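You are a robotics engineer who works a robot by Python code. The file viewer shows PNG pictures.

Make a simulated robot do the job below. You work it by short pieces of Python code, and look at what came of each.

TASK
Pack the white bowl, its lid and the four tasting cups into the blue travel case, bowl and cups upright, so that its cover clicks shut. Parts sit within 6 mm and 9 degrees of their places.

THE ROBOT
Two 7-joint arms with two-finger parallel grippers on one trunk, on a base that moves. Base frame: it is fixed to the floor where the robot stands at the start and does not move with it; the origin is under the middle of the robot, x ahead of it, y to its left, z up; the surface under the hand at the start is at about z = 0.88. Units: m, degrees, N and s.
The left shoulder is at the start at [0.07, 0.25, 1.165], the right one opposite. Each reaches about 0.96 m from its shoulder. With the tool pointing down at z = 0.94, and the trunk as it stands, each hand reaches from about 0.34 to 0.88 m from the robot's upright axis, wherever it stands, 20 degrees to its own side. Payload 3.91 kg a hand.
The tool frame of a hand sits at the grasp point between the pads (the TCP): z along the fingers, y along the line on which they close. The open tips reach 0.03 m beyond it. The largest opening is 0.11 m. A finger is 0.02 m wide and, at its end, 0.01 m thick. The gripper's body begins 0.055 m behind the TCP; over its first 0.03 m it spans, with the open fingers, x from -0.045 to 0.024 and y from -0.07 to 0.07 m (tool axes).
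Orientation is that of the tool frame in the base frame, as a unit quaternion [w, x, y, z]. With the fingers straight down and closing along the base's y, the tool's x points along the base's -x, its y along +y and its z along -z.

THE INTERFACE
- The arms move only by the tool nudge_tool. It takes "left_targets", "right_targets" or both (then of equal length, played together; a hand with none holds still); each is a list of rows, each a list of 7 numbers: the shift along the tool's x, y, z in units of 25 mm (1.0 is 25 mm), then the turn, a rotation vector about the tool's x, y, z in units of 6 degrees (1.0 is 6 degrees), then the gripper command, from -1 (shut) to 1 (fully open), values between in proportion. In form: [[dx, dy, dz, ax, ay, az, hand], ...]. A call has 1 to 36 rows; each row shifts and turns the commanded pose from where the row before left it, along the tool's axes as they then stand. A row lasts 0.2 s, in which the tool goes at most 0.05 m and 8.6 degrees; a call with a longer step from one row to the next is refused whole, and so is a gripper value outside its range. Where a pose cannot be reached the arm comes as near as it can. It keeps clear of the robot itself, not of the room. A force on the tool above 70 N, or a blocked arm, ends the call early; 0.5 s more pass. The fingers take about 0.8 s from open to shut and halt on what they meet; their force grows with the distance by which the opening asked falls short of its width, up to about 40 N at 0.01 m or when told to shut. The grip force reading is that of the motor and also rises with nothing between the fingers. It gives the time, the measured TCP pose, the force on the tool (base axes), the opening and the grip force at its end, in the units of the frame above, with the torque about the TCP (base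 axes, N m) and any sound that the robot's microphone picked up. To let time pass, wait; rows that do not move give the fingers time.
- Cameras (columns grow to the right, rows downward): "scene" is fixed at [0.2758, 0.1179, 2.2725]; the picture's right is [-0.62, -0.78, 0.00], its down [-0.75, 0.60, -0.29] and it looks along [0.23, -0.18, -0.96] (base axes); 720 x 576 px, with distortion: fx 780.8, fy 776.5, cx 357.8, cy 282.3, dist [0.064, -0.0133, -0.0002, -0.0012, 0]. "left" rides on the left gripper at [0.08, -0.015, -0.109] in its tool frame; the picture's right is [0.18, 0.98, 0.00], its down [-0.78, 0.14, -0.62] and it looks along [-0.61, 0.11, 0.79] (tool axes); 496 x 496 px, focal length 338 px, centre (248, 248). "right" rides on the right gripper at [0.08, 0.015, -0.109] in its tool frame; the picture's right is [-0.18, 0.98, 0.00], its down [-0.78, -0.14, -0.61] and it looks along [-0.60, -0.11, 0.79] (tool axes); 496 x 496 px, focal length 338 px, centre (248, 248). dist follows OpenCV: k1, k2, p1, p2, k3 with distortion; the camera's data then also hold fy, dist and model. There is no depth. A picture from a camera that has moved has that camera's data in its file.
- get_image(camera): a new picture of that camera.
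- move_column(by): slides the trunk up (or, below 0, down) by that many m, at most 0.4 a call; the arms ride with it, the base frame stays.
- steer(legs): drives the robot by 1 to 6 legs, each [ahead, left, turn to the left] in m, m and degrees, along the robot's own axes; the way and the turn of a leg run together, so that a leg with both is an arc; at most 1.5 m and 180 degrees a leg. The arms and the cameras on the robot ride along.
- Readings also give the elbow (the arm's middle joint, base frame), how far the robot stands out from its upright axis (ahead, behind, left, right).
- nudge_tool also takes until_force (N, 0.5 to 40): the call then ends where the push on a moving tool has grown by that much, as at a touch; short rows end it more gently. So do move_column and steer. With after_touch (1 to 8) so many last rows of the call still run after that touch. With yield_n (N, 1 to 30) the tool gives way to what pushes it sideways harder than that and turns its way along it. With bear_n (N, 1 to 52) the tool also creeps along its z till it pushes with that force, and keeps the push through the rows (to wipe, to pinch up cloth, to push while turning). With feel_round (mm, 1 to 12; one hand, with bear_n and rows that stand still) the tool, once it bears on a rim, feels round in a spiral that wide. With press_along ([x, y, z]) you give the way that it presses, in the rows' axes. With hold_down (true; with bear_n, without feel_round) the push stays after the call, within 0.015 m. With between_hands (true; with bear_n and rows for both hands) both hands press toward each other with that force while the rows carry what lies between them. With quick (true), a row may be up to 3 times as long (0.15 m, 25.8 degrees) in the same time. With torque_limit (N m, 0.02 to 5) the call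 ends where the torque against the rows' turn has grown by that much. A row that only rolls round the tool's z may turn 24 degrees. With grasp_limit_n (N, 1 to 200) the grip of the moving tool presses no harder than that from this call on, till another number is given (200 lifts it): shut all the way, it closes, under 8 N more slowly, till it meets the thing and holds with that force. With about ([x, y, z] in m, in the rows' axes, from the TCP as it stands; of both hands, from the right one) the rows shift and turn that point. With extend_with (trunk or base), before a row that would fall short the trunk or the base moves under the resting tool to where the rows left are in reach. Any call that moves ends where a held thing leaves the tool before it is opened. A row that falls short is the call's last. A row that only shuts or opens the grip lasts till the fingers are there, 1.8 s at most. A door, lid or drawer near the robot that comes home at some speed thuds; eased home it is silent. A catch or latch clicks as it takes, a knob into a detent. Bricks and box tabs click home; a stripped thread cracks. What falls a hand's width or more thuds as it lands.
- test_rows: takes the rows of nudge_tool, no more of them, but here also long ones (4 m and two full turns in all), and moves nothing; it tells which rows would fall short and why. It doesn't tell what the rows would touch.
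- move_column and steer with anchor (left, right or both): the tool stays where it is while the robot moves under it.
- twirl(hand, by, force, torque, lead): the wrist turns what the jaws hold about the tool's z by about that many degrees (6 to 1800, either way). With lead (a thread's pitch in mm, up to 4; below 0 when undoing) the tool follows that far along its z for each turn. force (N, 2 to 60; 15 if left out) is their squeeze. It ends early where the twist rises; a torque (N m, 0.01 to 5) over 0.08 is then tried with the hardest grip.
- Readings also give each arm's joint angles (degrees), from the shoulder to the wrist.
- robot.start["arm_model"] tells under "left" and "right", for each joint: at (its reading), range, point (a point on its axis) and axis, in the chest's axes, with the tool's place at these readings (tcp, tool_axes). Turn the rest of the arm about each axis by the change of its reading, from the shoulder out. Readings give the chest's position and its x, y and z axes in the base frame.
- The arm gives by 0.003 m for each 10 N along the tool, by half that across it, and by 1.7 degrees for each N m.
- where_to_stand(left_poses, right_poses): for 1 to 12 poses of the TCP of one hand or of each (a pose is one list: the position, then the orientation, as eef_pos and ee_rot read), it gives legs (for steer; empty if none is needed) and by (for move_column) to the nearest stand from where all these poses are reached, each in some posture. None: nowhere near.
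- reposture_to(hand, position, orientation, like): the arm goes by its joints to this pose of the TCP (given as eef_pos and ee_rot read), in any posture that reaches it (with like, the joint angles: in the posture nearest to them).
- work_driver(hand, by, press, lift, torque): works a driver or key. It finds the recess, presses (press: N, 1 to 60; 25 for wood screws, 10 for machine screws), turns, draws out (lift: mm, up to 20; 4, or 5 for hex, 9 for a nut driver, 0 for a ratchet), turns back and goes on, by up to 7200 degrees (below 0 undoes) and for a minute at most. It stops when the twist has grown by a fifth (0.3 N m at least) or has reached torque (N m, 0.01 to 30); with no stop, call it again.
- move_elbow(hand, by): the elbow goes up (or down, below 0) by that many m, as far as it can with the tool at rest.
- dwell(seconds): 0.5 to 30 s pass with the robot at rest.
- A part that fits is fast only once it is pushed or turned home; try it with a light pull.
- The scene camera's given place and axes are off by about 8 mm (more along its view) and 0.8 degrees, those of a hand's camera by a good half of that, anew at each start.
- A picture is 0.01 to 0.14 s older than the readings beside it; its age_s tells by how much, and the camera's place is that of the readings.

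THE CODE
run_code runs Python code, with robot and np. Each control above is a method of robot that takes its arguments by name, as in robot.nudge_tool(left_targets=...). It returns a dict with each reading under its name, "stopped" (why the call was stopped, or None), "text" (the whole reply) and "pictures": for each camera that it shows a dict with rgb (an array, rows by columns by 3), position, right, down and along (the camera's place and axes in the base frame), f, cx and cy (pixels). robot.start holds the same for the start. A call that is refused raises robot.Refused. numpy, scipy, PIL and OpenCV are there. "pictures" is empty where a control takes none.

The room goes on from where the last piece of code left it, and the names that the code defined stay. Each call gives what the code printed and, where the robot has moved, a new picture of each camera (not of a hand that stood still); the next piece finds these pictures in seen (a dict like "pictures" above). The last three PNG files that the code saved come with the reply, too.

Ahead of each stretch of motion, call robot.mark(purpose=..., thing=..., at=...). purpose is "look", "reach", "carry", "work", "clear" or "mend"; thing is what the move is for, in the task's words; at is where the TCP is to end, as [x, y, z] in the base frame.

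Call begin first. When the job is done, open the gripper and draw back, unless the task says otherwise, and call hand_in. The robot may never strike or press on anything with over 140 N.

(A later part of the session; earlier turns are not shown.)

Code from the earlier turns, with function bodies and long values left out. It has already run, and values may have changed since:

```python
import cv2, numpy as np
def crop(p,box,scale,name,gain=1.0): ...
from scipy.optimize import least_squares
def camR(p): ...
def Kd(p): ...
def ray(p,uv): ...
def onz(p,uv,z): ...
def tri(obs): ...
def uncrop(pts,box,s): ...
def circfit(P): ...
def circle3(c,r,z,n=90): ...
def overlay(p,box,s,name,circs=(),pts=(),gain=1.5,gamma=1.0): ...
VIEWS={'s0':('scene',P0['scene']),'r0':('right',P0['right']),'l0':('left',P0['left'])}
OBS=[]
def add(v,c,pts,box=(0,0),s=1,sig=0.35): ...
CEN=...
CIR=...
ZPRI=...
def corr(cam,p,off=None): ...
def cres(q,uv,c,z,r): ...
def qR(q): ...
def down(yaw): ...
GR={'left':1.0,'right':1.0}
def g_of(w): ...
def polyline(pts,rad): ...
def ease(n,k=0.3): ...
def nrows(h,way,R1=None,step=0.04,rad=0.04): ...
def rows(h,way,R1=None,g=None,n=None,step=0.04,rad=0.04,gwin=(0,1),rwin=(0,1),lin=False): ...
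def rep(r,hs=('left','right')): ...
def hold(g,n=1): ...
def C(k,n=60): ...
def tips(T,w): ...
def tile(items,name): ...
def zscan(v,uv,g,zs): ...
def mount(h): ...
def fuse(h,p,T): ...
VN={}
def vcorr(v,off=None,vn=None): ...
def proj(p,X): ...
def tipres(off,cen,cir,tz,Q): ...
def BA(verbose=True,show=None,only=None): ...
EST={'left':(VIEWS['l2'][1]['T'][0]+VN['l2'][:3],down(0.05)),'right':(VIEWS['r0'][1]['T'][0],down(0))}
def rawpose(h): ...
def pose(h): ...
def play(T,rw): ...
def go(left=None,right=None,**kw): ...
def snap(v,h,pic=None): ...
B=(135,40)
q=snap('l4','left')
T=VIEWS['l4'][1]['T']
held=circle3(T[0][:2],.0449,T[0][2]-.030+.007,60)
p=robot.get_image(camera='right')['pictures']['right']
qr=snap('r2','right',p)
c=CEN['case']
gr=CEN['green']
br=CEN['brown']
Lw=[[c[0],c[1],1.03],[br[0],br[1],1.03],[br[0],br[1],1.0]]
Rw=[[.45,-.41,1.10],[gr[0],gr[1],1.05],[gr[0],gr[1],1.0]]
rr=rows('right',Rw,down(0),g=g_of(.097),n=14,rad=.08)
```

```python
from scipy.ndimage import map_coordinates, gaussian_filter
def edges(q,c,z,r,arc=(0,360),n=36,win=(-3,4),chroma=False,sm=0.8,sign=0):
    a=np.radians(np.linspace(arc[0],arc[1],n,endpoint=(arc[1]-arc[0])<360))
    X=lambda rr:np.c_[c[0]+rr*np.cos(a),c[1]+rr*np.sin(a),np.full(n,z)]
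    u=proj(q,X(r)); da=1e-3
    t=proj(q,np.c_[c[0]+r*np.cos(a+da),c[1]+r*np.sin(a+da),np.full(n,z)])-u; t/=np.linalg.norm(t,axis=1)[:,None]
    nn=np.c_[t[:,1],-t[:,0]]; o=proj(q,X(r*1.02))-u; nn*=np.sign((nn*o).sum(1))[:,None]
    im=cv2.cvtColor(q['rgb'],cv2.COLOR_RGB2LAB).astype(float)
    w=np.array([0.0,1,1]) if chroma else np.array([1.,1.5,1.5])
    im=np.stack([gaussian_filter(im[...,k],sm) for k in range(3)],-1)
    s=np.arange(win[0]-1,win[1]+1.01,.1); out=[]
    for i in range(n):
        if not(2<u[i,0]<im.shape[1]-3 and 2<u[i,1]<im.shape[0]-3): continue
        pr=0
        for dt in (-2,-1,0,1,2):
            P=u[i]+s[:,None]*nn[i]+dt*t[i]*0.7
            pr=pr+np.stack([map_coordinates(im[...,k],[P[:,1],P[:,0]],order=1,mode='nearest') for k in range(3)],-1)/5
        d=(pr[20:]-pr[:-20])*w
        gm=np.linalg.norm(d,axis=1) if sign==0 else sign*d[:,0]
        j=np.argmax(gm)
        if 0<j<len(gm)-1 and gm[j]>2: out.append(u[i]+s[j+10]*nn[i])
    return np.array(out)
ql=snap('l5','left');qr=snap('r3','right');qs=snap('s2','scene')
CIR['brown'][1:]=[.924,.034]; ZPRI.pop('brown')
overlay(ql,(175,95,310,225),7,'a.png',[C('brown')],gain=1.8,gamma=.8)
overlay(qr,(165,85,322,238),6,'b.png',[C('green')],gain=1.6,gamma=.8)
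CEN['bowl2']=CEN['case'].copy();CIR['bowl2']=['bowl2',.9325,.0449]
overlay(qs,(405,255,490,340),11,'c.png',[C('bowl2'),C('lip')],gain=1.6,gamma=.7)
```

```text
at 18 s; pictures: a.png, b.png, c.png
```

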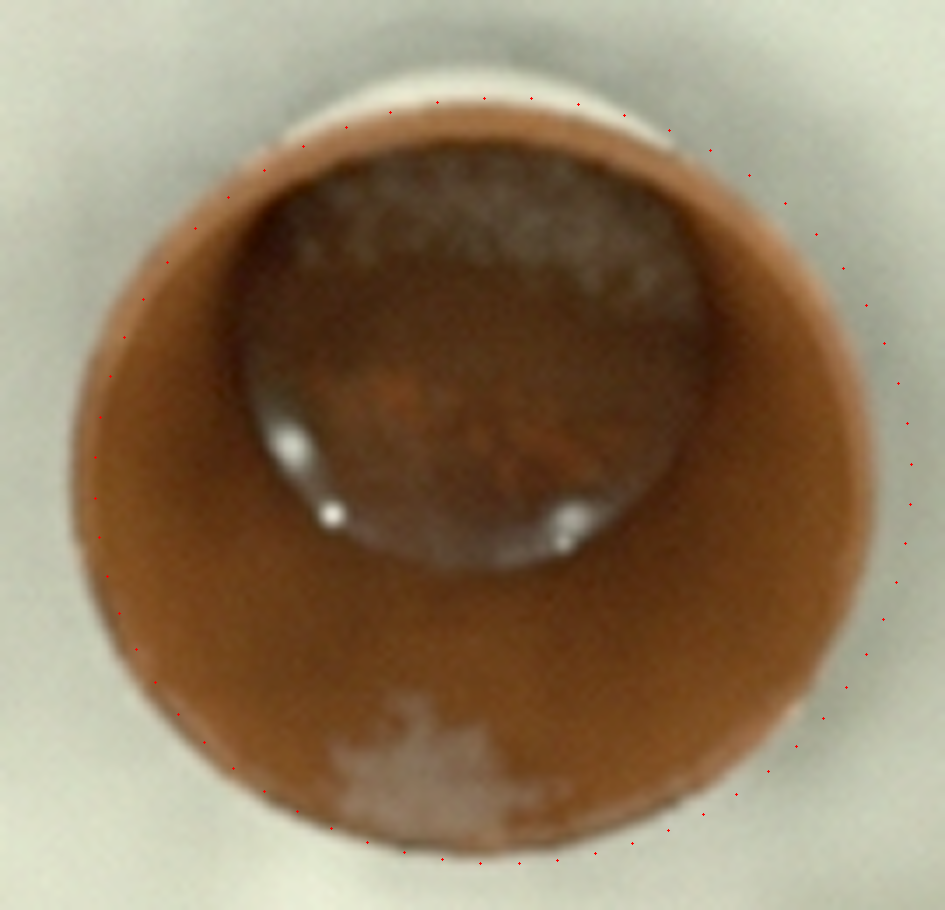

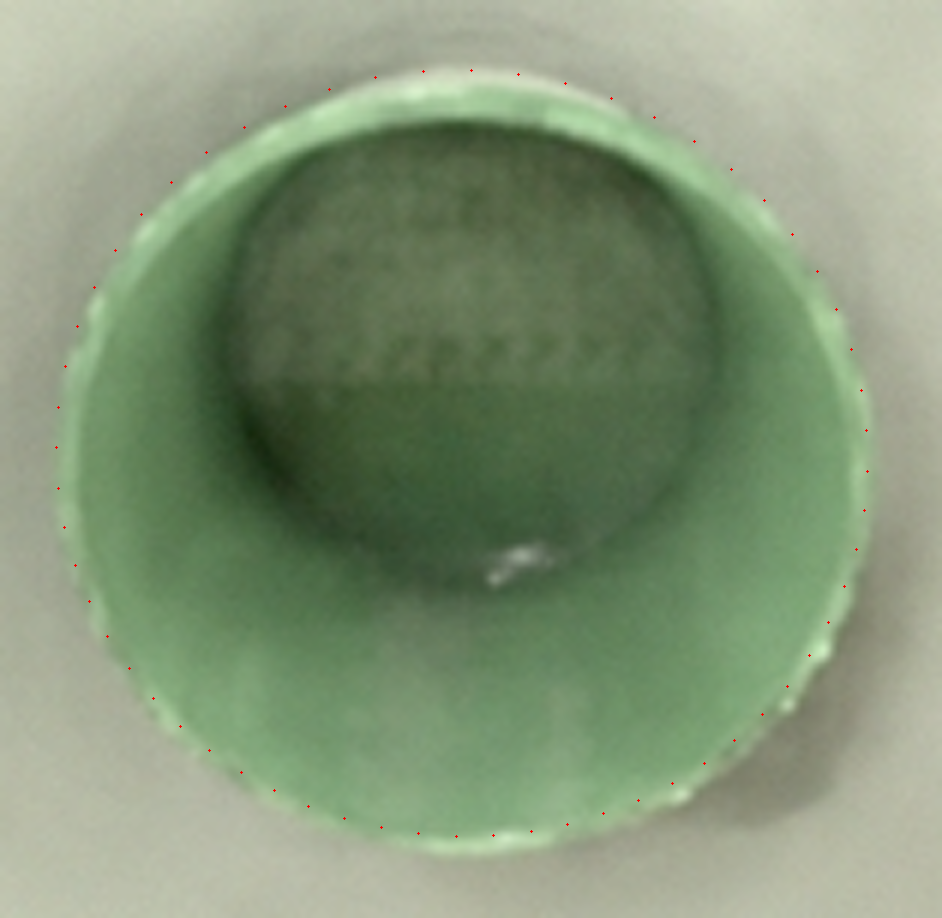

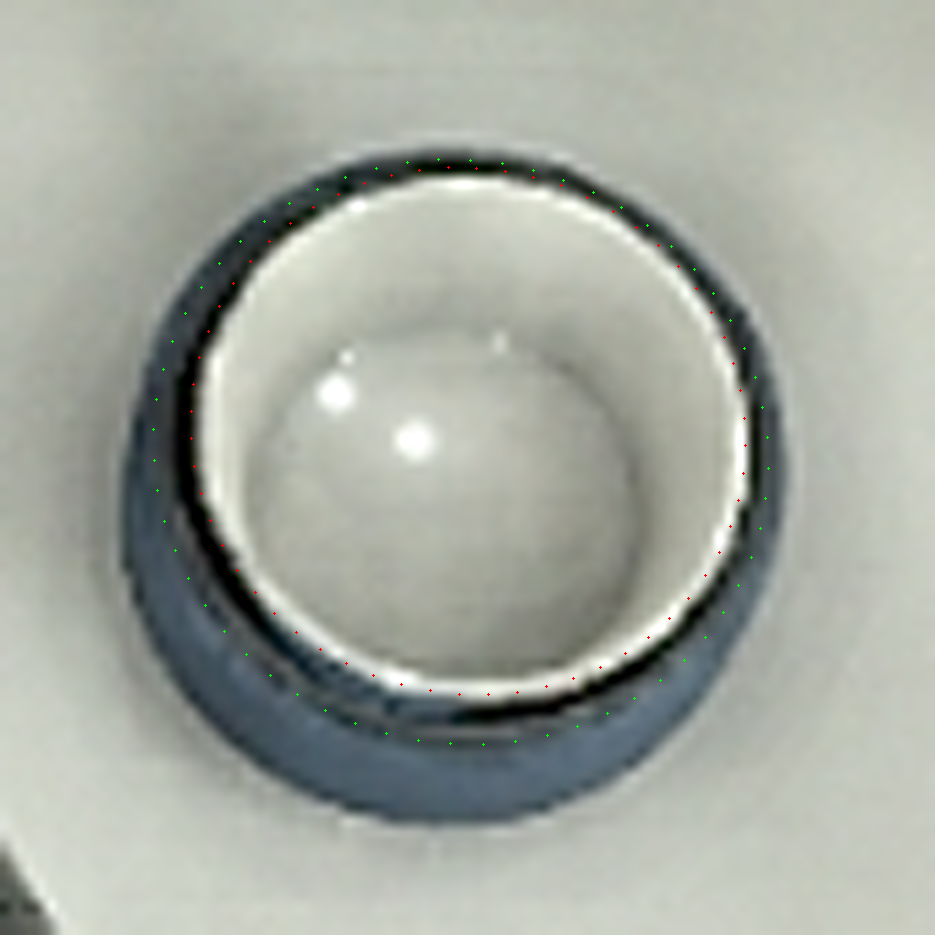

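```python
def auto(v,k,**kw):
    q=vcorr(v); sig=kw.pop('sig',.5)
    e=edges(q,CEN[CIR[k][0]],CIR[k][1],CIR[k][2],**kw); OBS.append((v,k,e,sig)); print(v,k,len(e)); return e
CEN['brown']=CEN['brown']+[0,-.0025];CIR['brown'][2]=.0335
auto('l5','brown',chroma=True,win=(-3,3),sig=.6); auto('r3','green',chroma=True,win=(-4,5),sig=.6)
auto('r3','red',chroma=True,arc=(170,370),n=14,win=(-4,5),sig=.6)
auto('s2','bowl2',win=(-2,2),sign=-1,sig=.6)
add('l4','casebase',[(200,188),(280,115),(390,60),(530,38),(660,58),(770,115),(850,190)],(130,60),4.5,.5)
add('l4','shoulder',[(48,510),(60,440),(82,380),(200,238),(300,170),(410,130),(530,116),(650,130),(760,170),(860,235),(975,375),(1005,450),(1016,540),(1008,630)],(130,60),4.5,.6)
add('l4','lip',[(80,505),(110,410),(180,312),(280,230),(400,178),(530,160),(660,178),(780,228),(880,300),(960,410),(998,540)],(130,60),4.5,.6)
# scene rims again, with the same edge finder
OBS[:]=[o for o in OBS if not(o[0]=='s0' and o[1] in('green','yellow','red','brown'))]
for k in ('green','yellow','red','brown'): auto('s0',k,chroma=True,win=(-2,2),n=16,sig=.5)
BA(show=['l5','r3','s2','l4','s0'])
```

```text
l5 brown 36
r3 green 36
r3 red 10
s2 bowl2 36
s0 green 16
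s0 yellow 16
s0 red 16
s0 brown 16
   s0 bowl 4 rms 0.47;   s0 lip 13 rms 0.65;   s0 casebase 7 rms 0.35;   s0 lidring 6 rms 0.68;   s0 coverbase 5 rms 0.25;   l5 brown 36 rms 0.21;   r3 green 36 rms 0.25;   r3 red 10 rms 0.26;   s2 bowl2 36 rms 0.15;   l4 casebase 7 rms 0.42;   l4 shoulder 14 rms 0.40;   l4 lip 11 rms 0.65;   s0 green 16 rms 0.34;   s0 yellow 16 rms 0.20;   s0 red 16 rms 0.21;   s0 brown 16 rms 0.16;
scene [-14.    0.7   2.7] [ 0.67 -0.31 -0.35] sd [5.6 4.1 2.2] [0.17 0.23 0.08]
left [-0.3 -2.3 -2.8] [0.07 0.24 0.73] sd [0.4 0.6 1.3] [0.1  0.11 0.08]
right [ 2.7 -1.2  1.4] [-0.04 -0.05 -0.08] sd [0.4 0.6 1.3] [0.11 0.1  0.08]
l4 TCP [ 0.5048 -0.2412  0.9573] [-0.   0.  -0.1] [0.03 0.02 0.  ]
l5 TCP [ 0.4341 -0.0484  0.9994] [-0.1  0.3 -0.1] [0.01 0.01 0.  ]
r3 TCP [ 0.6324 -0.309   1.0013] [-0.3  0.1 -0.6] [-0.03  0.01  0.03]
table 0.8808 +- 0.0015 tip [0.0096 0.0299]
green       c [ 0.635  -0.3102] +-[0.9 0.3] z 0.9266 +-1.4 h 45.8 D 78.2 +-0.3
yellow      c [ 0.4651 -0.4028] +-[0.9 0.4] z 0.9210 +-1.8 h 40.2 D 58.7 +-0.3
red         c [ 0.6269 -0.1657] +-[0.8 0.3] z 0.9168 +-1.3 h 35.9 D 47.8 +-0.2
brown       c [ 0.4358 -0.0507] +-[0.9 0.4] z 0.9208 +-1.8 h 40.0 D 67.8 +-0.4
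bowl        c [ 0.559  -0.0426] +-[0.8 0.3] z 0.9271 +-1.4 h 46.3 D 89.8 +-0.3
lip         c [ 0.505  -0.2407] +-[0.8 0.3] z 0.9214 +-1.4 h 40.6 D 100.2 +-0.2
casebase    c [ 0.505  -0.2407] +-[0.8 0.3] z 0.8809 +-1.4 h 0.1 D 106.2 +-0.3
coverbase   c [0.8347 0.1619] +-[1.4 0.8] z 0.8808 +-1.5 h 0.0 D 106.0 +-0.8
covertop    c [0.8347 0.1619] +-[1.4 0.8] z 0.9231 +-1.6 h 42.2 D 106.8 +-0.7
coverknob   c [0.8347 0.1619] +-[1.4 0.8] z 0.9397 +-1.6 h 58.9 D 24.4 +-0.6
lid         c [0.6619 0.284 ] +-[1.2 1. ] z 0.8806 +-1.8 h -0.2 D 81.4 +-0.4
lidring     c [0.6619 0.284 ] +-[1.2 1. ] z 0.8819 +-1.8 h 1.1 D 76.3 +-0.3
lidknob     c [0.6619 0.284 ] +-[1.2 1. ] z 0.9008 +-1.8 h 19.9 D 19.3 +-0.4
shoulder    c [ 0.505  -0.2407] +-[0.8 0.3] z 0.9184 +-1.4 h 37.6 D 106.3 +-0.3
bowl2       c [ 0.5036 -0.241 ] +-[155.8 263.1] z 0.9324 +-951.6 h 51.6 D 89.2 +-63.5
at 18 s; pictures: none, as the robot has not moved
```

```python
CEN.pop('bowl2');CIR['bowl2']=['case',.9325,.0449]
def sync(h,v): EST[h]=(0.5*(VIEWS[v][1]['T'][0]+VN.get(v,np.zeros(6))[:3])+0.5*EST[h][0],EST[h][1])
sync('left','l5');sync('right','r3')
gr=CEN['green'];br=CEN['brown']
r=go(left=rows('left',[[br[0],br[1],.98],[br[0],br[1],.946]],down(0),n=5),right=rows('right',[[gr[0],gr[1],.98],[gr[0],gr[1],.9505]],down(0),n=5))
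```

```text
pred left [ 0.4358 -0.0507  0.946 ] est [ 0.4355 -0.0504  0.9465]
  pred right [ 0.635  -0.3102  0.9505] est [ 0.6348 -0.3102  0.9501]
t 19.2 stopped None {}
  left [0.4351, -0.05, 0.9472] yaw,pitch,roll [ 0.   -0.11 -0.  ] F [0.6, 0.1, -0.2] M [-0.01, -0.01, 0.0] open 0.0877 gf 0.0 J [86.7, 12.9, -90.2, 111.1, 86.3, -90.3, 98.2] elb [0.4633, 0.322, 1.1357]
  right [0.6345, -0.3103, 0.9494] yaw,pitch,roll [-0.11  0.   -0.11] F [-0.7, -0.1, 0.1] M [0.01, 0.01, -0.01] open 0.0969 gf 0.1 J [-58.7, 142.2, 38.1, 92.2, -63.5, 60.6, -144.0] elb [0.356, -0.4869, 1.3136]
at 19 s; pictures: scene, right, left
```

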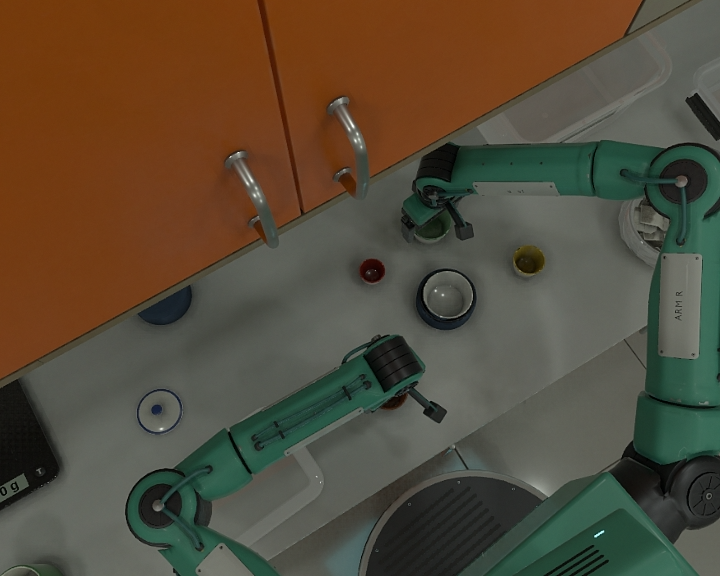

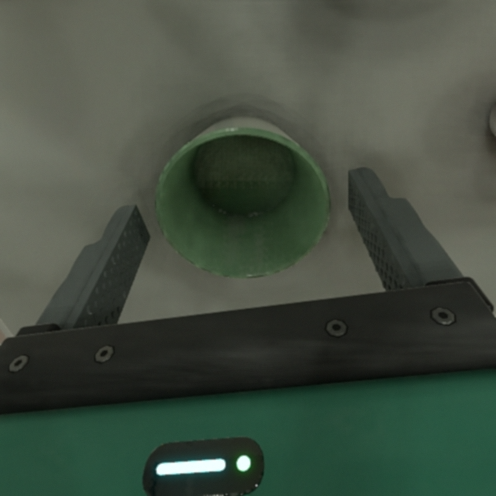

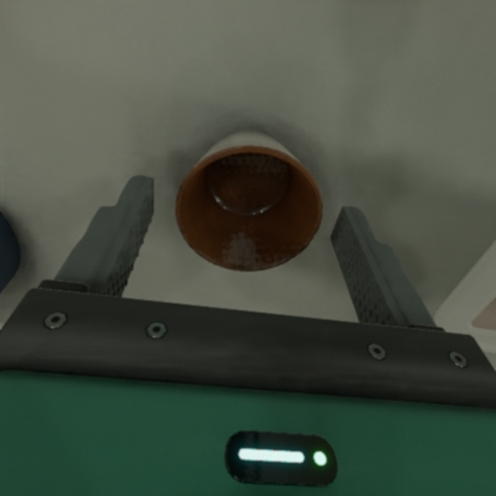

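```python
ql=snap('l6','left');qr=snap('r4','right')
e1=auto('l6','brown',chroma=True,win=(-5,6),sig=.6); e2=auto('r4','green',chroma=True,win=(-5,5),sig=.6)
OBS[:]=[o for o in OBS if o[1]!='bowl2']
CEN['b2']=CEN['case'].copy();CIR['bowl2']=['b2',.9325,.0449]
auto('s2','bowl2',win=(-2,2),sign=-1,sig=.6); auto('l4','bowl2',win=(-3,3),sign=-1,arc=(110,250),n=16); auto('r2','bowl2',win=(-2,4),sign=-1,arc=(130,260),n=14)
BA(show=['l6','r4','l4','r2','s2'],only=['green','brown','yellow','red','bowl','bowl2','lip'])
overlay(vcorr('l6'),(160,120,340,280),5,'a.png',[C('brown')],e1,gain=1.8,gamma=.8)
overlay(vcorr('r4'),(145,105,345,290),5,'b.png',[C('green')],e2,gain=1.8,gamma=.8)
```

```text
l6 brown 36
r4 green 36
s2 bowl2 36
l4 bowl2 16
r2 bowl2 14
   l4 casebase 7 rms 0.40;   l4 shoulder 14 rms 0.37;   l4 lip 11 rms 0.72;   l6 brown 36 rms 0.71;   r4 green 36 rms 0.28;   s2 bowl2 36 rms 0.25;   l4 bowl2 16 rms 0.19;   r2 bowl2 14 rms 0.20;
scene [-13.2  -1.5   1.7] [ 0.59 -0.34 -0.36] sd [5.5 4.1 2.1] [0.17 0.22 0.08]
left [-0.2 -2.5 -3. ] [0.02 0.22 0.73] sd [0.3 0.6 1.3] [0.1  0.1  0.07]
right [ 2.7 -1.3  1.2] [-0.06 -0.06 -0.07] sd [0.3 0.6 1.3] [0.1  0.09 0.08]
l4 TCP [ 0.5047 -0.2412  0.957 ] [-0.1  0.1 -0.4] [ 0.01 -0.   -0.  ]
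r2 TCP [ 0.3949 -0.4169  1.1961] [0.4 0.1 0.2] [ 0.03 -0.06 -0.03]
l6 TCP [ 0.4355 -0.0512  0.9464] [ 0.3 -0.2 -0.6] [ 0.02 -0.   -0.  ]
r4 TCP [ 0.6347 -0.3105  0.9495] [-0.1  0.2 -0.1] [-0.01  0.02  0.  ]
table 0.8809 +- 0.0014 tip [0.0096 0.0299]
green       c [ 0.6349 -0.3103] +-[0.8 0.3] z 0.9268 +-1.3 h 45.8 D 78.3 +-0.3
yellow      c [ 0.4649 -0.4029] +-[0.9 0.4] z 0.9214 +-1.7 h 40.4 D 58.7 +-0.3
red         c [ 0.6268 -0.1658] +-[0.8 0.3] z 0.9169 +-1.3 h 36.0 D 47.9 +-0.2
brown       c [ 0.4354 -0.0506] +-[0.8 0.4] z 0.9224 +-1.6 h 41.4 D 67.6 +-0.4
bowl        c [ 0.559  -0.0426] +-[0.8 0.3] z 0.9272 +-1.4 h 46.3 D 89.8 +-0.3
lip         c [ 0.5048 -0.2408] +-[0.8 0.3] z 0.9215 +-1.4 h 40.6 D 100.3 +-0.2
bowl2       c [ 0.5035 -0.2409] +-[0.8 0.3] z 0.9352 +-1.4 h 54.3 D 89.1 +-0.3
at 19 s; pictures: a.png, b.png
```

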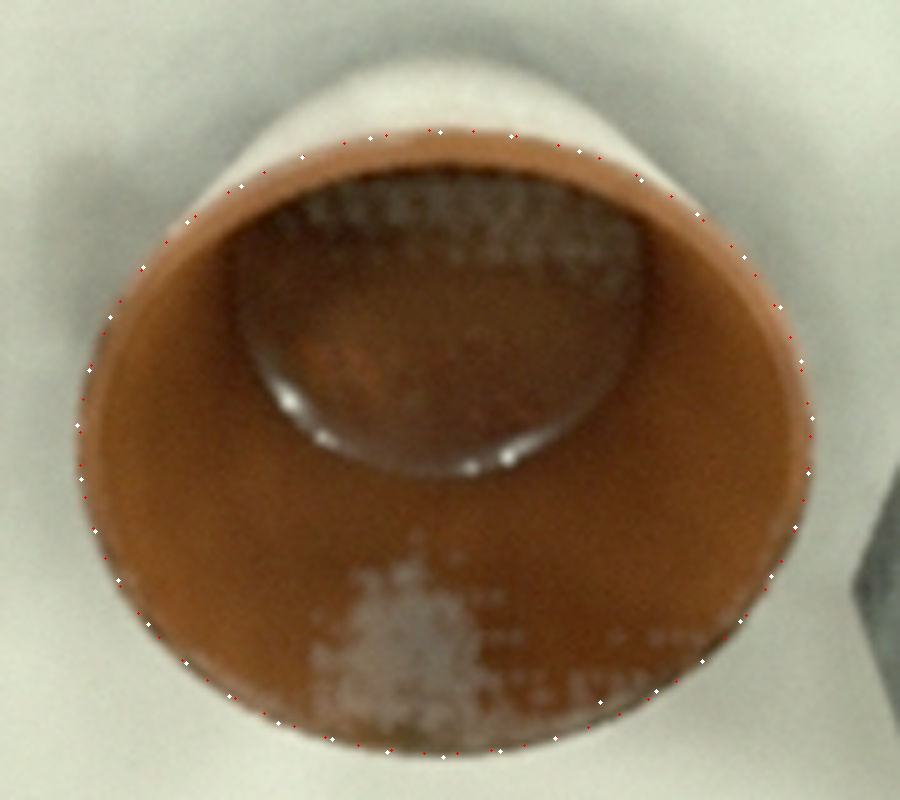

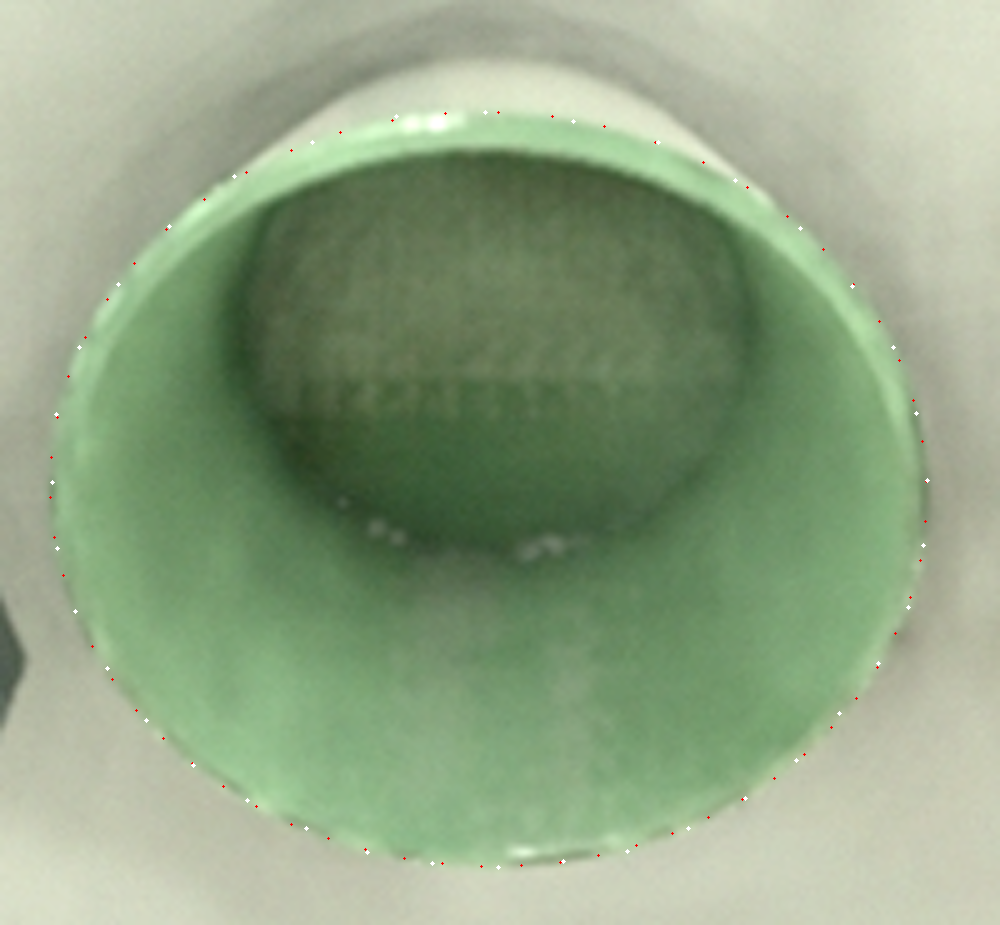

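```python
sync('left','l6');sync('right','r4')
c=np.array([.504,-.2408])
way=[[gr[0],gr[1],1.035],[c[0],c[1],1.035],[c[0],c[1],1.015]]
t=robot.test_rows(right_targets=rows('right',way+[[c[0],c[1],.96]],down(0),n=20))['text'];print(t)
if 'every row' in t:
    r=go(left=hold(-1),right=hold(-1),grasp_limit_n=12)
    if 0.072<r['right_opening']<0.081:
        robot.mark(purpose='carry',thing='green cup',at=[c[0],c[1],.964])
        r=go(right=rows('right',way,down(0),step=.035))
```

```text
every row is in reach
  pred left [ 0.4355 -0.0508  0.9464] est [ 0.4353 -0.0506  0.9468]
  pred right [ 0.6347 -0.3103  0.9498] est [ 0.6345 -0.3102  0.9498]
t 20.9 stopped None {}
  left [0.435, -0.0503, 0.9474] yaw,pitch,roll [0.   0.   0.11] F [-0.7, 0.2, -0.7] M [-0.01, -0.03, -0.06] open 0.0669 gf 10.8 J [86.7, 12.8, -90.2, 111.0, 86.4, -90.4, 98.2] elb [0.4662, 0.3212, 1.1374]
  right [0.6342, -0.3101, 0.9498] yaw,pitch,roll [-0.11  0.   -0.  ] F [-0.4, -0.5, 0.3] M [-0.02, 0.03, 0.02] open 0.077 gf 10.6 J [-58.6, 142.2, 38.1, 92.2, -63.4, 60.6, -144.1] elb [0.3544, -0.4864, 1.3157]
  pred right [ 0.504  -0.2408  1.015 ] est [ 0.5042 -0.2405  1.0153]
t 23.2 stopped None {}
  right [0.5044, -0.2401, 1.0157] yaw,pitch,roll [-0.11  0.   -0.  ] F [-1.3, 0.1, -0.7] M [-0.01, 0.02, 0.01] open 0.077 gf 10.8 J [-45.9, 138.0, 41.2, 118.1, -67.4, 63.3, -123.2] elb [0.3021, -0.5081, 1.3705]
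at 23 s; pictures: scene, right, left
```

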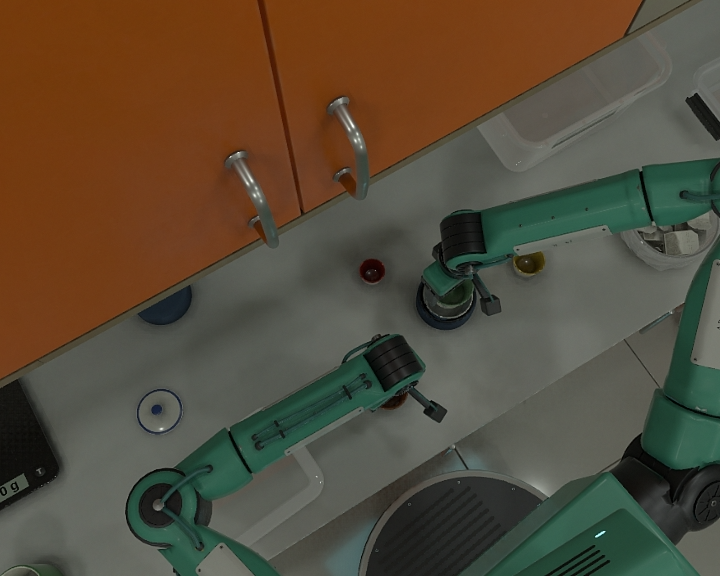

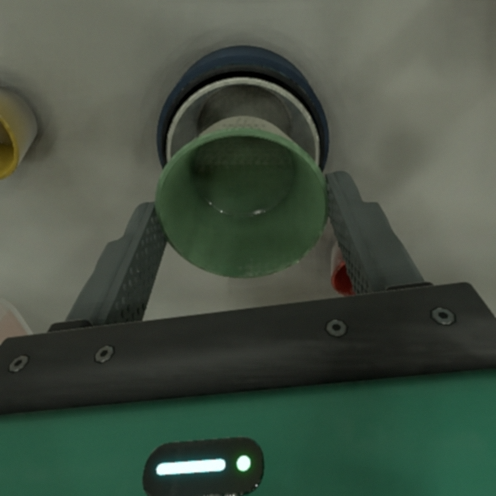

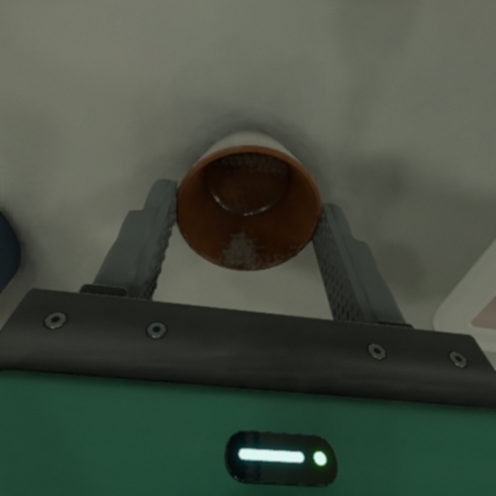

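```python
q=snap('r5','right'); T=VIEWS['r5'][1]['T']; print(T[0])
def inhand(v,k,depth=.007,**kw):
    q=vcorr(v);P=VIEWS[v][1]['T'][0]+VN.get(v,np.zeros(6))[:3]; r0=CIR[k][2]
    e=edges(q,P[:2],P[2]-.03+depth,r0,**kw)
    s=least_squares(lambda x:cres(q,e,x[:2],x[2],r0),[P[0],P[1],P[2]-.03+depth],x_scale=.001,loss='soft_l1',f_scale=.5)
    print('in hand',k,'offset mm',((s.x[:2]-P[:2])*1000).round(1),'depth %.1f'%((s.x[2]-P[2]+.03)*1000),'rms %.2f'%np.sqrt((s.fun**2).mean()),len(e))
    return s.x-P,circle3(s.x[:2],r0,s.x[2],60)
d,hc=inhand('r5','green',chroma=True,win=(-4,4))
e=auto('r5','bowl2',win=(-3,3),sign=-1,arc=(100,260),n=18)
e2=auto('r5','casebase',win=(-3,3),sign=1,arc=(140,220),n=8)
e3=auto('r5','shoulder',win=(-3,3),sign=1,arc=(85,115),n=4);e4=auto('r5','shoulder',win=(-3,3),sign=1,arc=(245,275),n=4)
BA(show=['r5'],only=['bowl2','lip','shoulder'])
overlay(vcorr('r5'),(140,35,350,290),4,'a.png',[C('bowl2'),hc,C('lip')],np.r_[e,e2,e3,e4],gain=1.8,gamma=.8)
```

```text
[ 0.50408422 -0.23999392  1.01579435]
in hand green offset mm [ 0.6 -0.1] depth 6.5 rms 0.55 36
r5 bowl2 18
r5 casebase 8
r5 shoulder 4
r5 shoulder 4
   r5 bowl2 18 rms 0.23;   r5 casebase 8 rms 0.19;   r5 shoulder 4 rms 0.23;   r5 shoulder 4 rms 0.59;
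scene [-15.6  -0.2   3. ] [ 0.64 -0.25 -0.36] sd [5.6 4.  2.1] [0.16 0.23 0.08]
left [-0.1 -2.4 -2.8] [0.04 0.17 0.71] sd [0.3 0.6 1.3] [0.09 0.1  0.07]
right [ 2.5 -1.3  1.5] [-0.03  0.01 -0.03] sd [0.3 0.6 1.2] [0.09 0.08 0.08]
r5 TCP [ 0.504  -0.2401  1.0155] [-0.1 -0.1 -0.3] [0.07 0.01 0.  ]
table 0.8811 +- 0.0014 tip [0.0096 0.0299]
lip         c [ 0.5048 -0.2407] +-[0.7 0.2] z 0.9216 +-1.3 h 40.5 D 100.2 +-0.2
shoulder    c [ 0.5048 -0.2407] +-[0.7 0.2] z 0.9187 +-1.3 h 37.6 D 106.2 +-0.2
bowl2       c [ 0.5039 -0.2406] +-[0.7 0.2] z 0.9344 +-1.3 h 53.3 D 89.3 +-0.3
at 23 s; pictures: a.png
```

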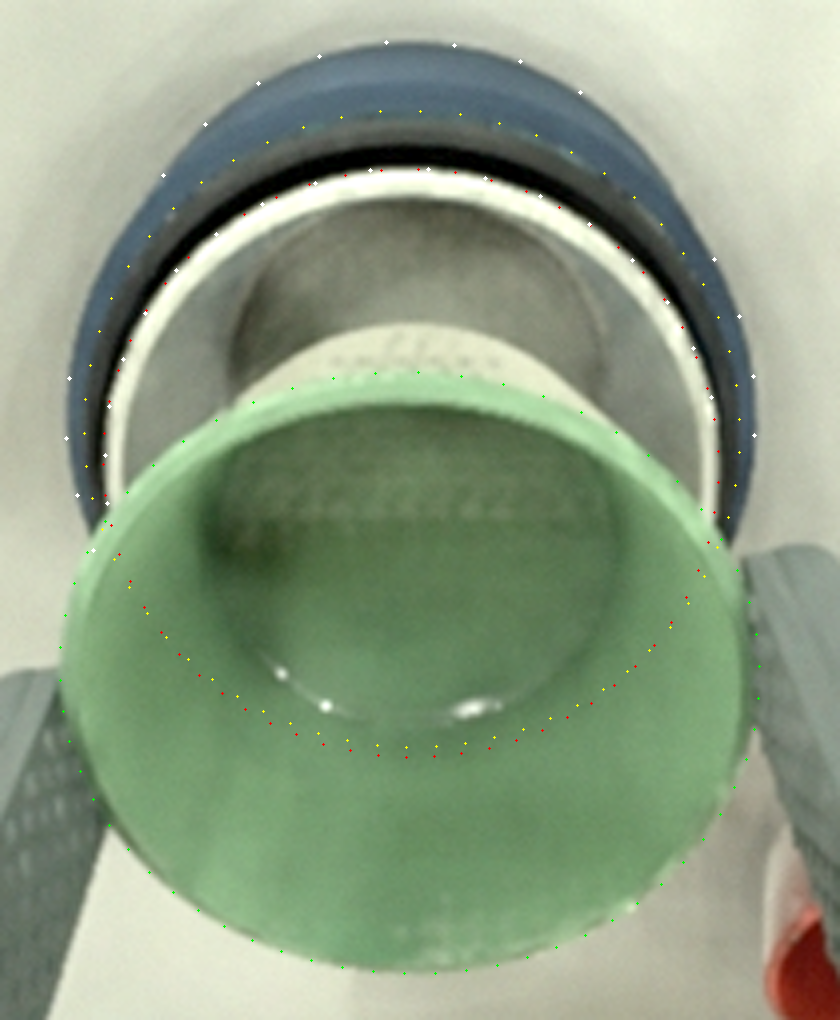

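```python
sync('right','r5')
c=CEN['b2']-d[:2]*0.7
r=go(right=rows('right',[[c[0],c[1],1.0],[c[0],c[1],.972]],down(0),n=5))
r=go(right=rows('right',[[c[0],c[1],.957]],down(0),n=8,lin=True),until_force=3)
```

```text
pred right [ 0.5034 -0.2405  0.972 ] est [ 0.5033 -0.2406  0.9721]
t 24.7 stopped None {}
  right [0.5032, -0.2408, 0.9723] yaw,pitch,roll [-0.11  0.   -0.  ] F [-0.6, 0.1, -1.2] M [-0.02, -0.03, -0.01] open 0.077 gf 10.9 J [-50.0, 139.2, 38.9, 118.4, -71.7, 58.4, -121.0] elb [0.3192, -0.5012, 1.3532]
  pred right [ 0.5034 -0.2405  0.957 ] est [ 0.5033 -0.2409  0.9675]
t 26.2 stopped stopped in row 5 (right hand): the force on the tool changed by as much as was asked; the commanded pose now lies on the row's line, as far along as the tool got {}
  right [0.5033, -0.2409, 0.9675] yaw,pitch,roll [-0.11  0.   -0.  ] F [-0.5, 0.8, 0.3] M [0.01, 0.03, -0.01] open 0.077 gf 11.3 J [-50.5, 139.4, 38.6, 118.4, -72.2, 57.8, -120.9] elb [0.3211, -0.5015, 1.35]
  TEXT ["stopped in row 5 (right hand): the force on the tool changed by as much as was asked; the commanded pose now lies on the row's line, as far along as the tool got"]
at 26 s; pictures: scene, right
```

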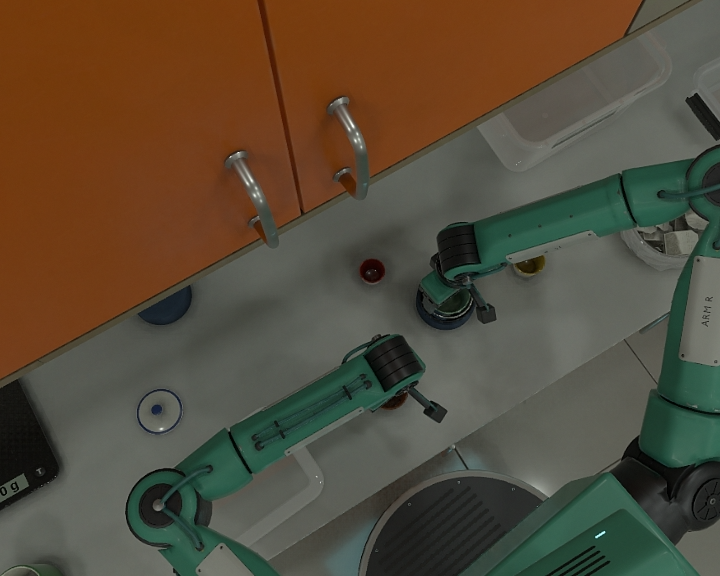

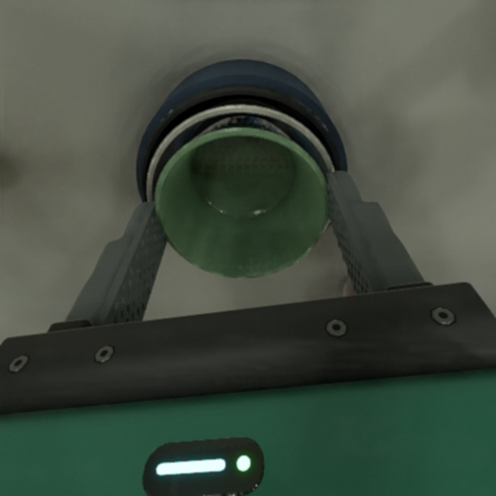

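```python
q=snap('r6','right')
ye=CEN['yellow'];c=CEN['b2'].copy()
GR['right']=g_of(.087)
rr=rows('right',[[c[0],c[1],1.02],[ye[0],ye[1],1.02],[ye[0],ye[1],.995]],down(0),g=g_of(.078),n=11,gwin=(.3,1))
ll=rows('left',[[br[0],br[1],1.04],[c[0],c[1],1.04],[c[0],c[1],1.018]],down(0),n=13)
rr2=rr+hold(rr[-1][6],5); ll2=hold(-1,3)+ll
print(robot.test_rows(left_targets=ll2,right_targets=rr2)['text'])
ext=hold(-1,0)+[[0,0,.5,0,0,0,-1]]*4
print(robot.test_rows(left_targets=ll2+ext,right_targets=rr2+hold(0,4))['text'])
print(robot.test_rows(left_targets=ll2+ext,right_targets=rr2+ext)['text'])
```

```text
every row is in reach
every row is in reach
every row is in reach
at 26 s; pictures: scene
```

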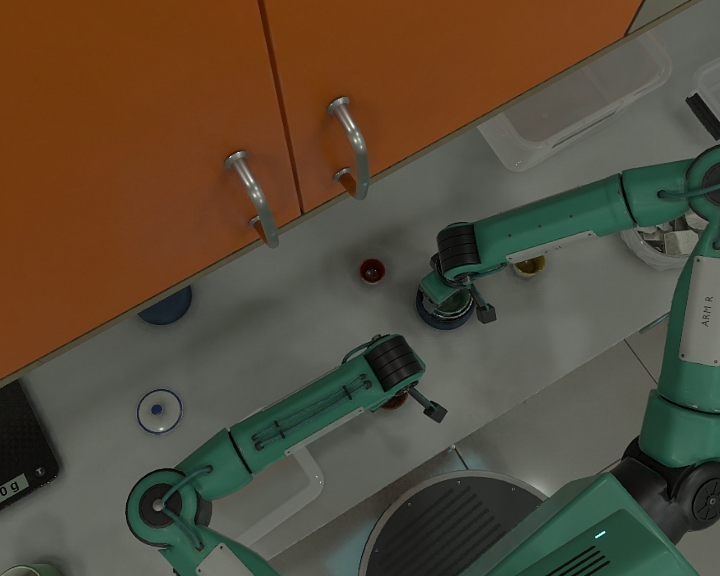

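```python
robot.mark(purpose='clear',thing='green cup',at=[c[0],c[1],1.02])
r=go(right=hold(g_of(.087)))
robot.mark(purpose='carry',thing='brown cup (left hand; the right hand goes to the yellow cup)',at=[c[0],c[1],.97])
rr=rows('right',[[c[0],c[1],1.02],[ye[0],ye[1],1.02],[ye[0],ye[1],.995]],down(0),g=g_of(.078),n=11,gwin=(.3,1))
r=go(left=hold(-1,3)+ll,right=rr+hold(rr[-1][6],5))
```

```text
pred right [ 0.5033 -0.2409  0.9675] est [ 0.5034 -0.241   0.9675]
t 26.7 stopped None {}
  right [0.5036, -0.2412, 0.9675] yaw,pitch,roll [-0.    0.11  0.23] F [-0.6, 0.7, 0.8] M [-0.03, -0.02, 0.0] open 0.0869 gf 0.1 J [-50.5, 139.3, 38.7, 118.3, -72.1, 57.9, -121.0] elb [0.3211, -0.5015, 1.35]
  pred left [ 0.5039 -0.2406  1.018 ] est [ 0.5039 -0.2413  1.0174]
  pred right [ 0.4651 -0.4028  0.995 ] est [ 0.4646 -0.4025  0.995 ]
t 30.3 stopped None {}
  left [0.504, -0.2424, 1.0164] yaw,pitch,roll [-0.11 -0.    0.23] F [-0.1, -0.2, -0.6] M [0.03, -0.01, -0.03] open 0.0669 gf 9.7 J [93.0, -15.1, -86.4, 70.1, 91.6, -93.7, 85.3] elb [0.4474, 0.1246, 1.1864]
  right [0.4639, -0.402, 0.995] yaw,pitch,roll [0.11 0.   0.23] F [-0.4, 0.3, -0.9] M [0.0, 0.01, -0.01] open 0.0786 gf 0.0 J [-33.8, 113.2, 26.9, 120.2, -77.6, 72.7, -139.8] elb [0.1783, -0.613, 1.295]
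at 30 s; pictures: scene, right, left
```

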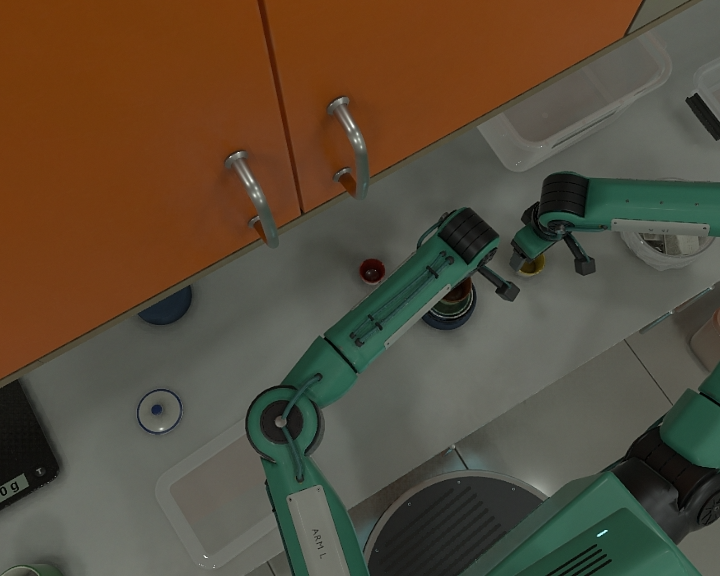

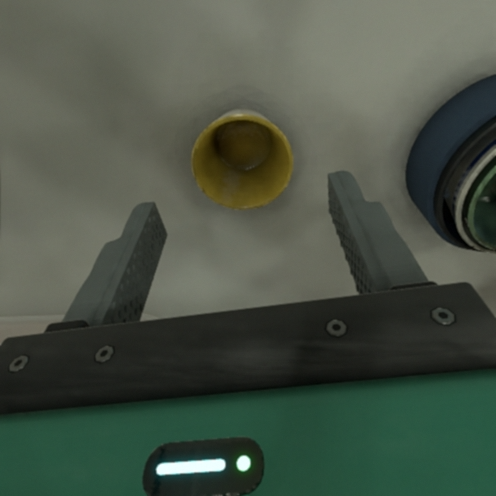

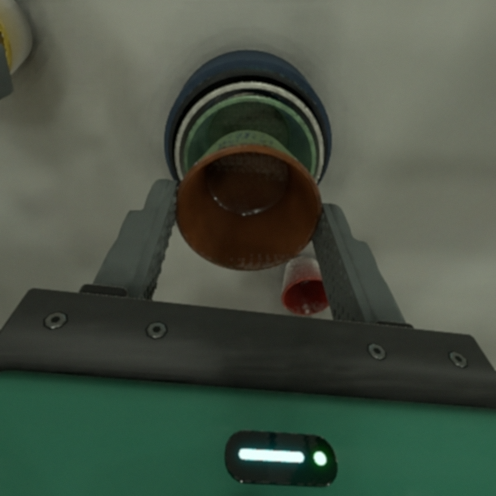

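```python
ql=snap('l7','left');qr=snap('r7','right')
d,hc=inhand('l7','brown',chroma=True,win=(-4,4))
CEN['g2']=CEN['b2'].copy();CIR['green2']=['g2',.938,.039]
e=auto('l7','bowl2',win=(-3,3),sign=-1,arc=(100,260),n=18)
e1=auto('r7','yellow',chroma=True,win=(-4,4),sig=.6)
overlay(vcorr('l7'),(150,40,350,280),4.5,'a.png',[C('bowl2'),hc,C('green2')],e,gain=1.8,gamma=.8)
overlay(vcorr('r7'),(396,65,496,265),5,'b.png',[C('bowl2'),C('lip'),C('green2'),C('shoulder'),C('casebase')],gain=1.8,gamma=.8)
```

```text
in hand brown offset mm [-0.4  0.4] depth 5.7 rms 0.71 36
l7 bowl2 18
r7 yellow 36
at 30 s; pictures: a.png, b.png
```

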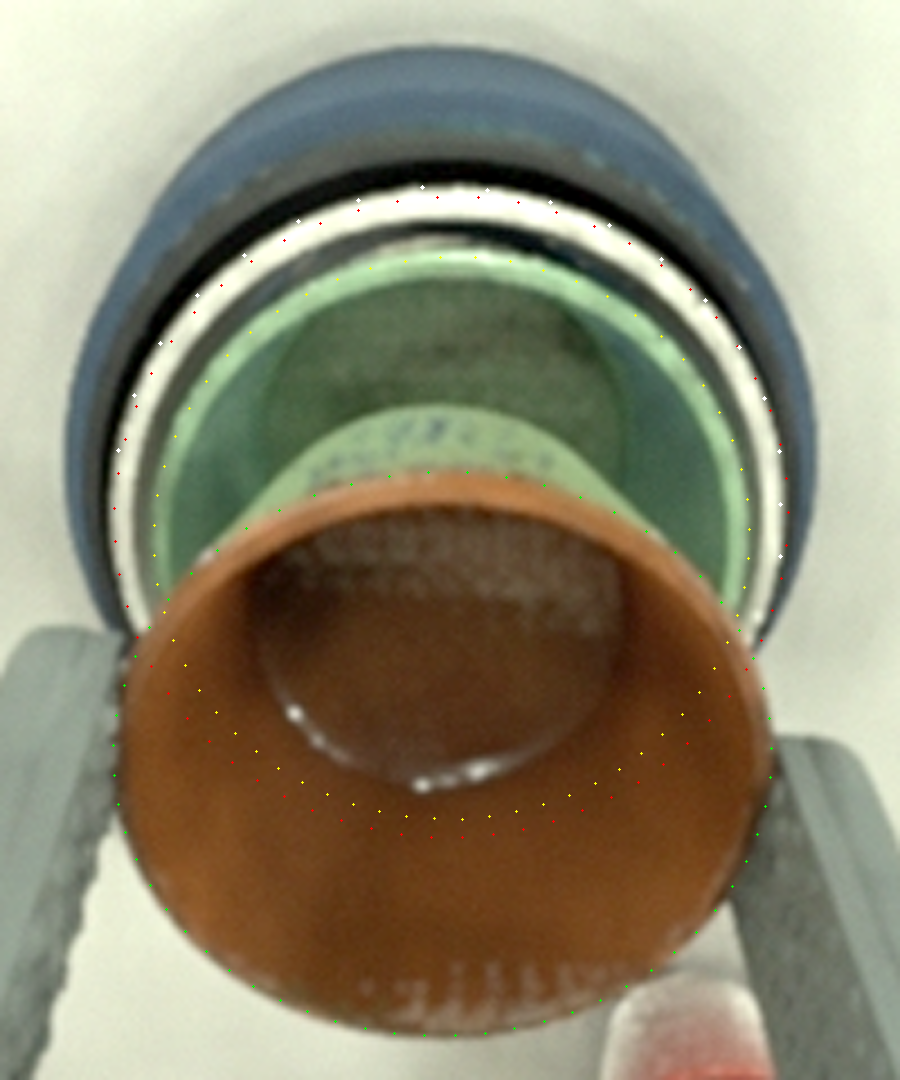

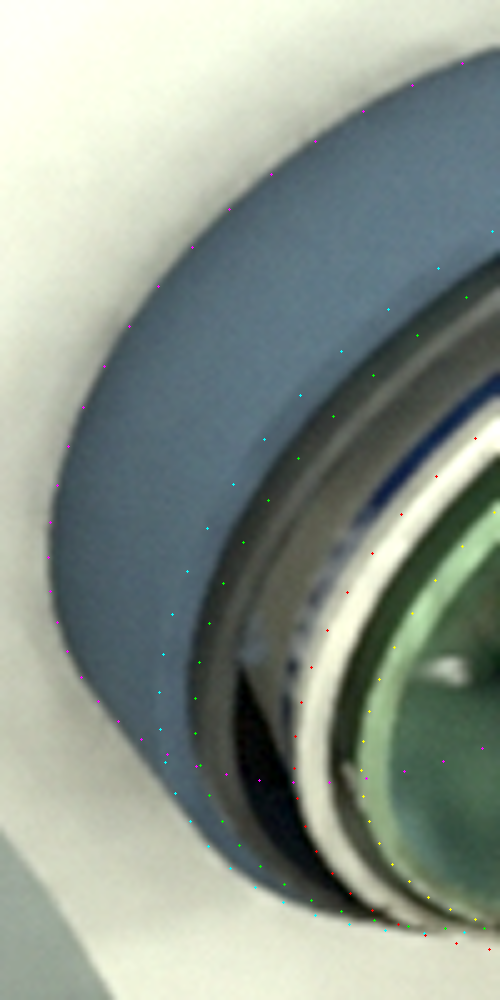

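```python
add('l7','green2',[(153,550),(165,455),(210,365),(290,293),(370,258),(450,246),(540,258),(630,300),(705,375),(745,470),(751,550)],(150,40),4.5,.6)
add('r7','green2',[(495,505),(440,565),(395,635),(365,710),(360,770),(375,840),(410,888),(460,917)],(396,65),5,.6)
auto('l7','casebase',win=(-3,3),sign=1,arc=(140,220),n=8); auto('l7','shoulder',win=(-3,3),sign=1,arc=(85,115),n=4);auto('l7','shoulder',win=(-3,3),sign=1,arc=(245,275),n=4)
auto('r7','casebase',win=(-3,3),sign=1,arc=(200,290),n=8)
add('r7','bowl2',[(495,402),(430,465),(370,535),(320,620),(298,700),(297,780),(320,850),(370,905)],(396,65),5,.7)
CIR['lipfoot']=['case',.9187,.050]
add('r7','lipfoot',[(495,258),(400,330),(310,420),(240,520),(198,620),(188,700),(200,780)],(396,65),5,.7)
BA(show=['l7','r7'],only=['bowl2','green2','yellow','lip','shoulder','lipfoot','red'])
sync('left','l7');sync('right','r7')
c=CEN['g2']-d[:2]*.7; ye=CEN['yellow']; zy=CIR['yellow'][1]+.03-.0055
r=go(left=rows('left',[[c[0],c[1],1.0],[c[0],c[1],.975]],down(0),n=5),right=rows('right',[[ye[0],ye[1],.975],[ye[0],ye[1],zy]],down(0),n=5))
r=go(left=rows('left',[[c[0],c[1],.962]],down(0),n=7,lin=True),until_force=3)
```

```text
l7 casebase 8
l7 shoulder 4
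l7 shoulder 4
r7 casebase 8
   l7 bowl2 18 rms 0.23;   r7 yellow 36 rms 0.23;   l7 green2 11 rms 0.30;   r7 green2 8 rms 0.31;   l7 casebase 8 rms 0.18;   l7 shoulder 4 rms 0.30;   l7 shoulder 4 rms 0.18;   r7 casebase 8 rms 0.12;   r7 bowl2 8 rms 0.70;   r7 lipfoot 7 rms 0.14;
scene [-11.5   1.    3.9] [ 0.68 -0.42 -0.35] sd [5. 4. 2.] [0.16 0.2  0.07]
left [-0.3 -2.4 -2.5] [0.04 0.23 0.74] sd [0.3 0.6 1.2] [0.09 0.1  0.07]
right [ 2.6 -1.2  1.7] [-0.02 -0.04 -0.04] sd [0.3 0.5 1.2] [0.09 0.08 0.07]
l7 TCP [ 0.5048 -0.2424  1.0172] [0.6 0.5 0.8] [0.08 0.01 0.  ]
r7 TCP [ 0.4646 -0.4022  0.9957] [-0.1 -0.2  0.8] [-0.    0.01 -0.05]
table 0.8806 +- 0.0013 tip [0.0096 0.0299]
yellow      c [ 0.4659 -0.403 ] +-[0.8 0.3] z 0.9187 +-1.5 h 38.1 D 58.6 +-0.3
red         c [ 0.627  -0.1658] +-[0.8 0.3] z 0.9165 +-1.3 h 35.8 D 47.9 +-0.2
lip         c [ 0.505  -0.2408] +-[0.7 0.2] z 0.9210 +-1.3 h 40.4 D 100.3 +-0.2
shoulder    c [ 0.505  -0.2408] +-[0.7 0.2] z 0.9179 +-1.3 h 37.3 D 106.4 +-0.2
bowl2       c [ 0.504  -0.2405] +-[0.7 0.2] z 0.9334 +-1.3 h 52.8 D 89.4 +-0.2
green2      c [ 0.5045 -0.2398] +-[0.7 0.3] z 0.9374 +-1.3 h 56.7 D 79.3 +-0.3
lipfoot     c [ 0.505  -0.2408] +-[0.7 0.2] z 0.9193 +-1.5 h 38.7 D 100.1 +-1.1
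  pred left [ 0.5048 -0.2401  0.975 ] est [ 0.5046 -0.2397  0.975 ]
  pred right [ 0.4659 -0.403   0.9432] est [ 0.4663 -0.4026  0.9429]
t 31.6 stopped None {}
  left [0.5044, -0.2392, 0.9751] yaw,pitch,roll [0.   0.   0.11] F [0.7, -0.4, -1.5] M [0.02, -0.01, 0.04] open 0.0669 gf 9.5 J [89.4, -14.6, -88.8, 71.1, 88.8, -91.1, 85.6] elb [0.4516, 0.1318, 1.1601]
  right [0.4668, -0.4021, 0.9426] yaw,pitch,roll [0.11 0.   0.23] F [0.4, 0.2, -0.7] M [0.0, 0.01, -0.01] open 0.0786 gf 0.1 J [-40.5, 114.6, 25.1, 119.8, -82.0, 65.5, -138.4] elb [0.198, -0.6102, 1.2857]
  pred left [ 0.5048 -0.2401  0.962 ] est [ 0.5053 -0.2399  0.9694]
t 33.1 stopped stopped in row 5 (left hand): the force on the tool changed by as much as was asked; the commanded pose now lies on the row's line, as far along as the tool got {}
  left [0.5053, -0.2399, 0.9694] yaw,pitch,roll [0.   0.   0.11] F [-0.4, 0.3, -0.5] M [-0.01, 0.0, 0.06] open 0.0669 gf 10.1 J [88.9, -14.7, -89.0, 70.8, 88.4, -90.8, 85.4] elb [0.4524, 0.1275, 1.1566]
  TEXT ["stopped in row 5 (left hand): the force on the tool changed by as much as was asked; the commanded pose now lies on the row's line, as far along as the tool got"]
at 33 s; pictures: scene, right, left
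```

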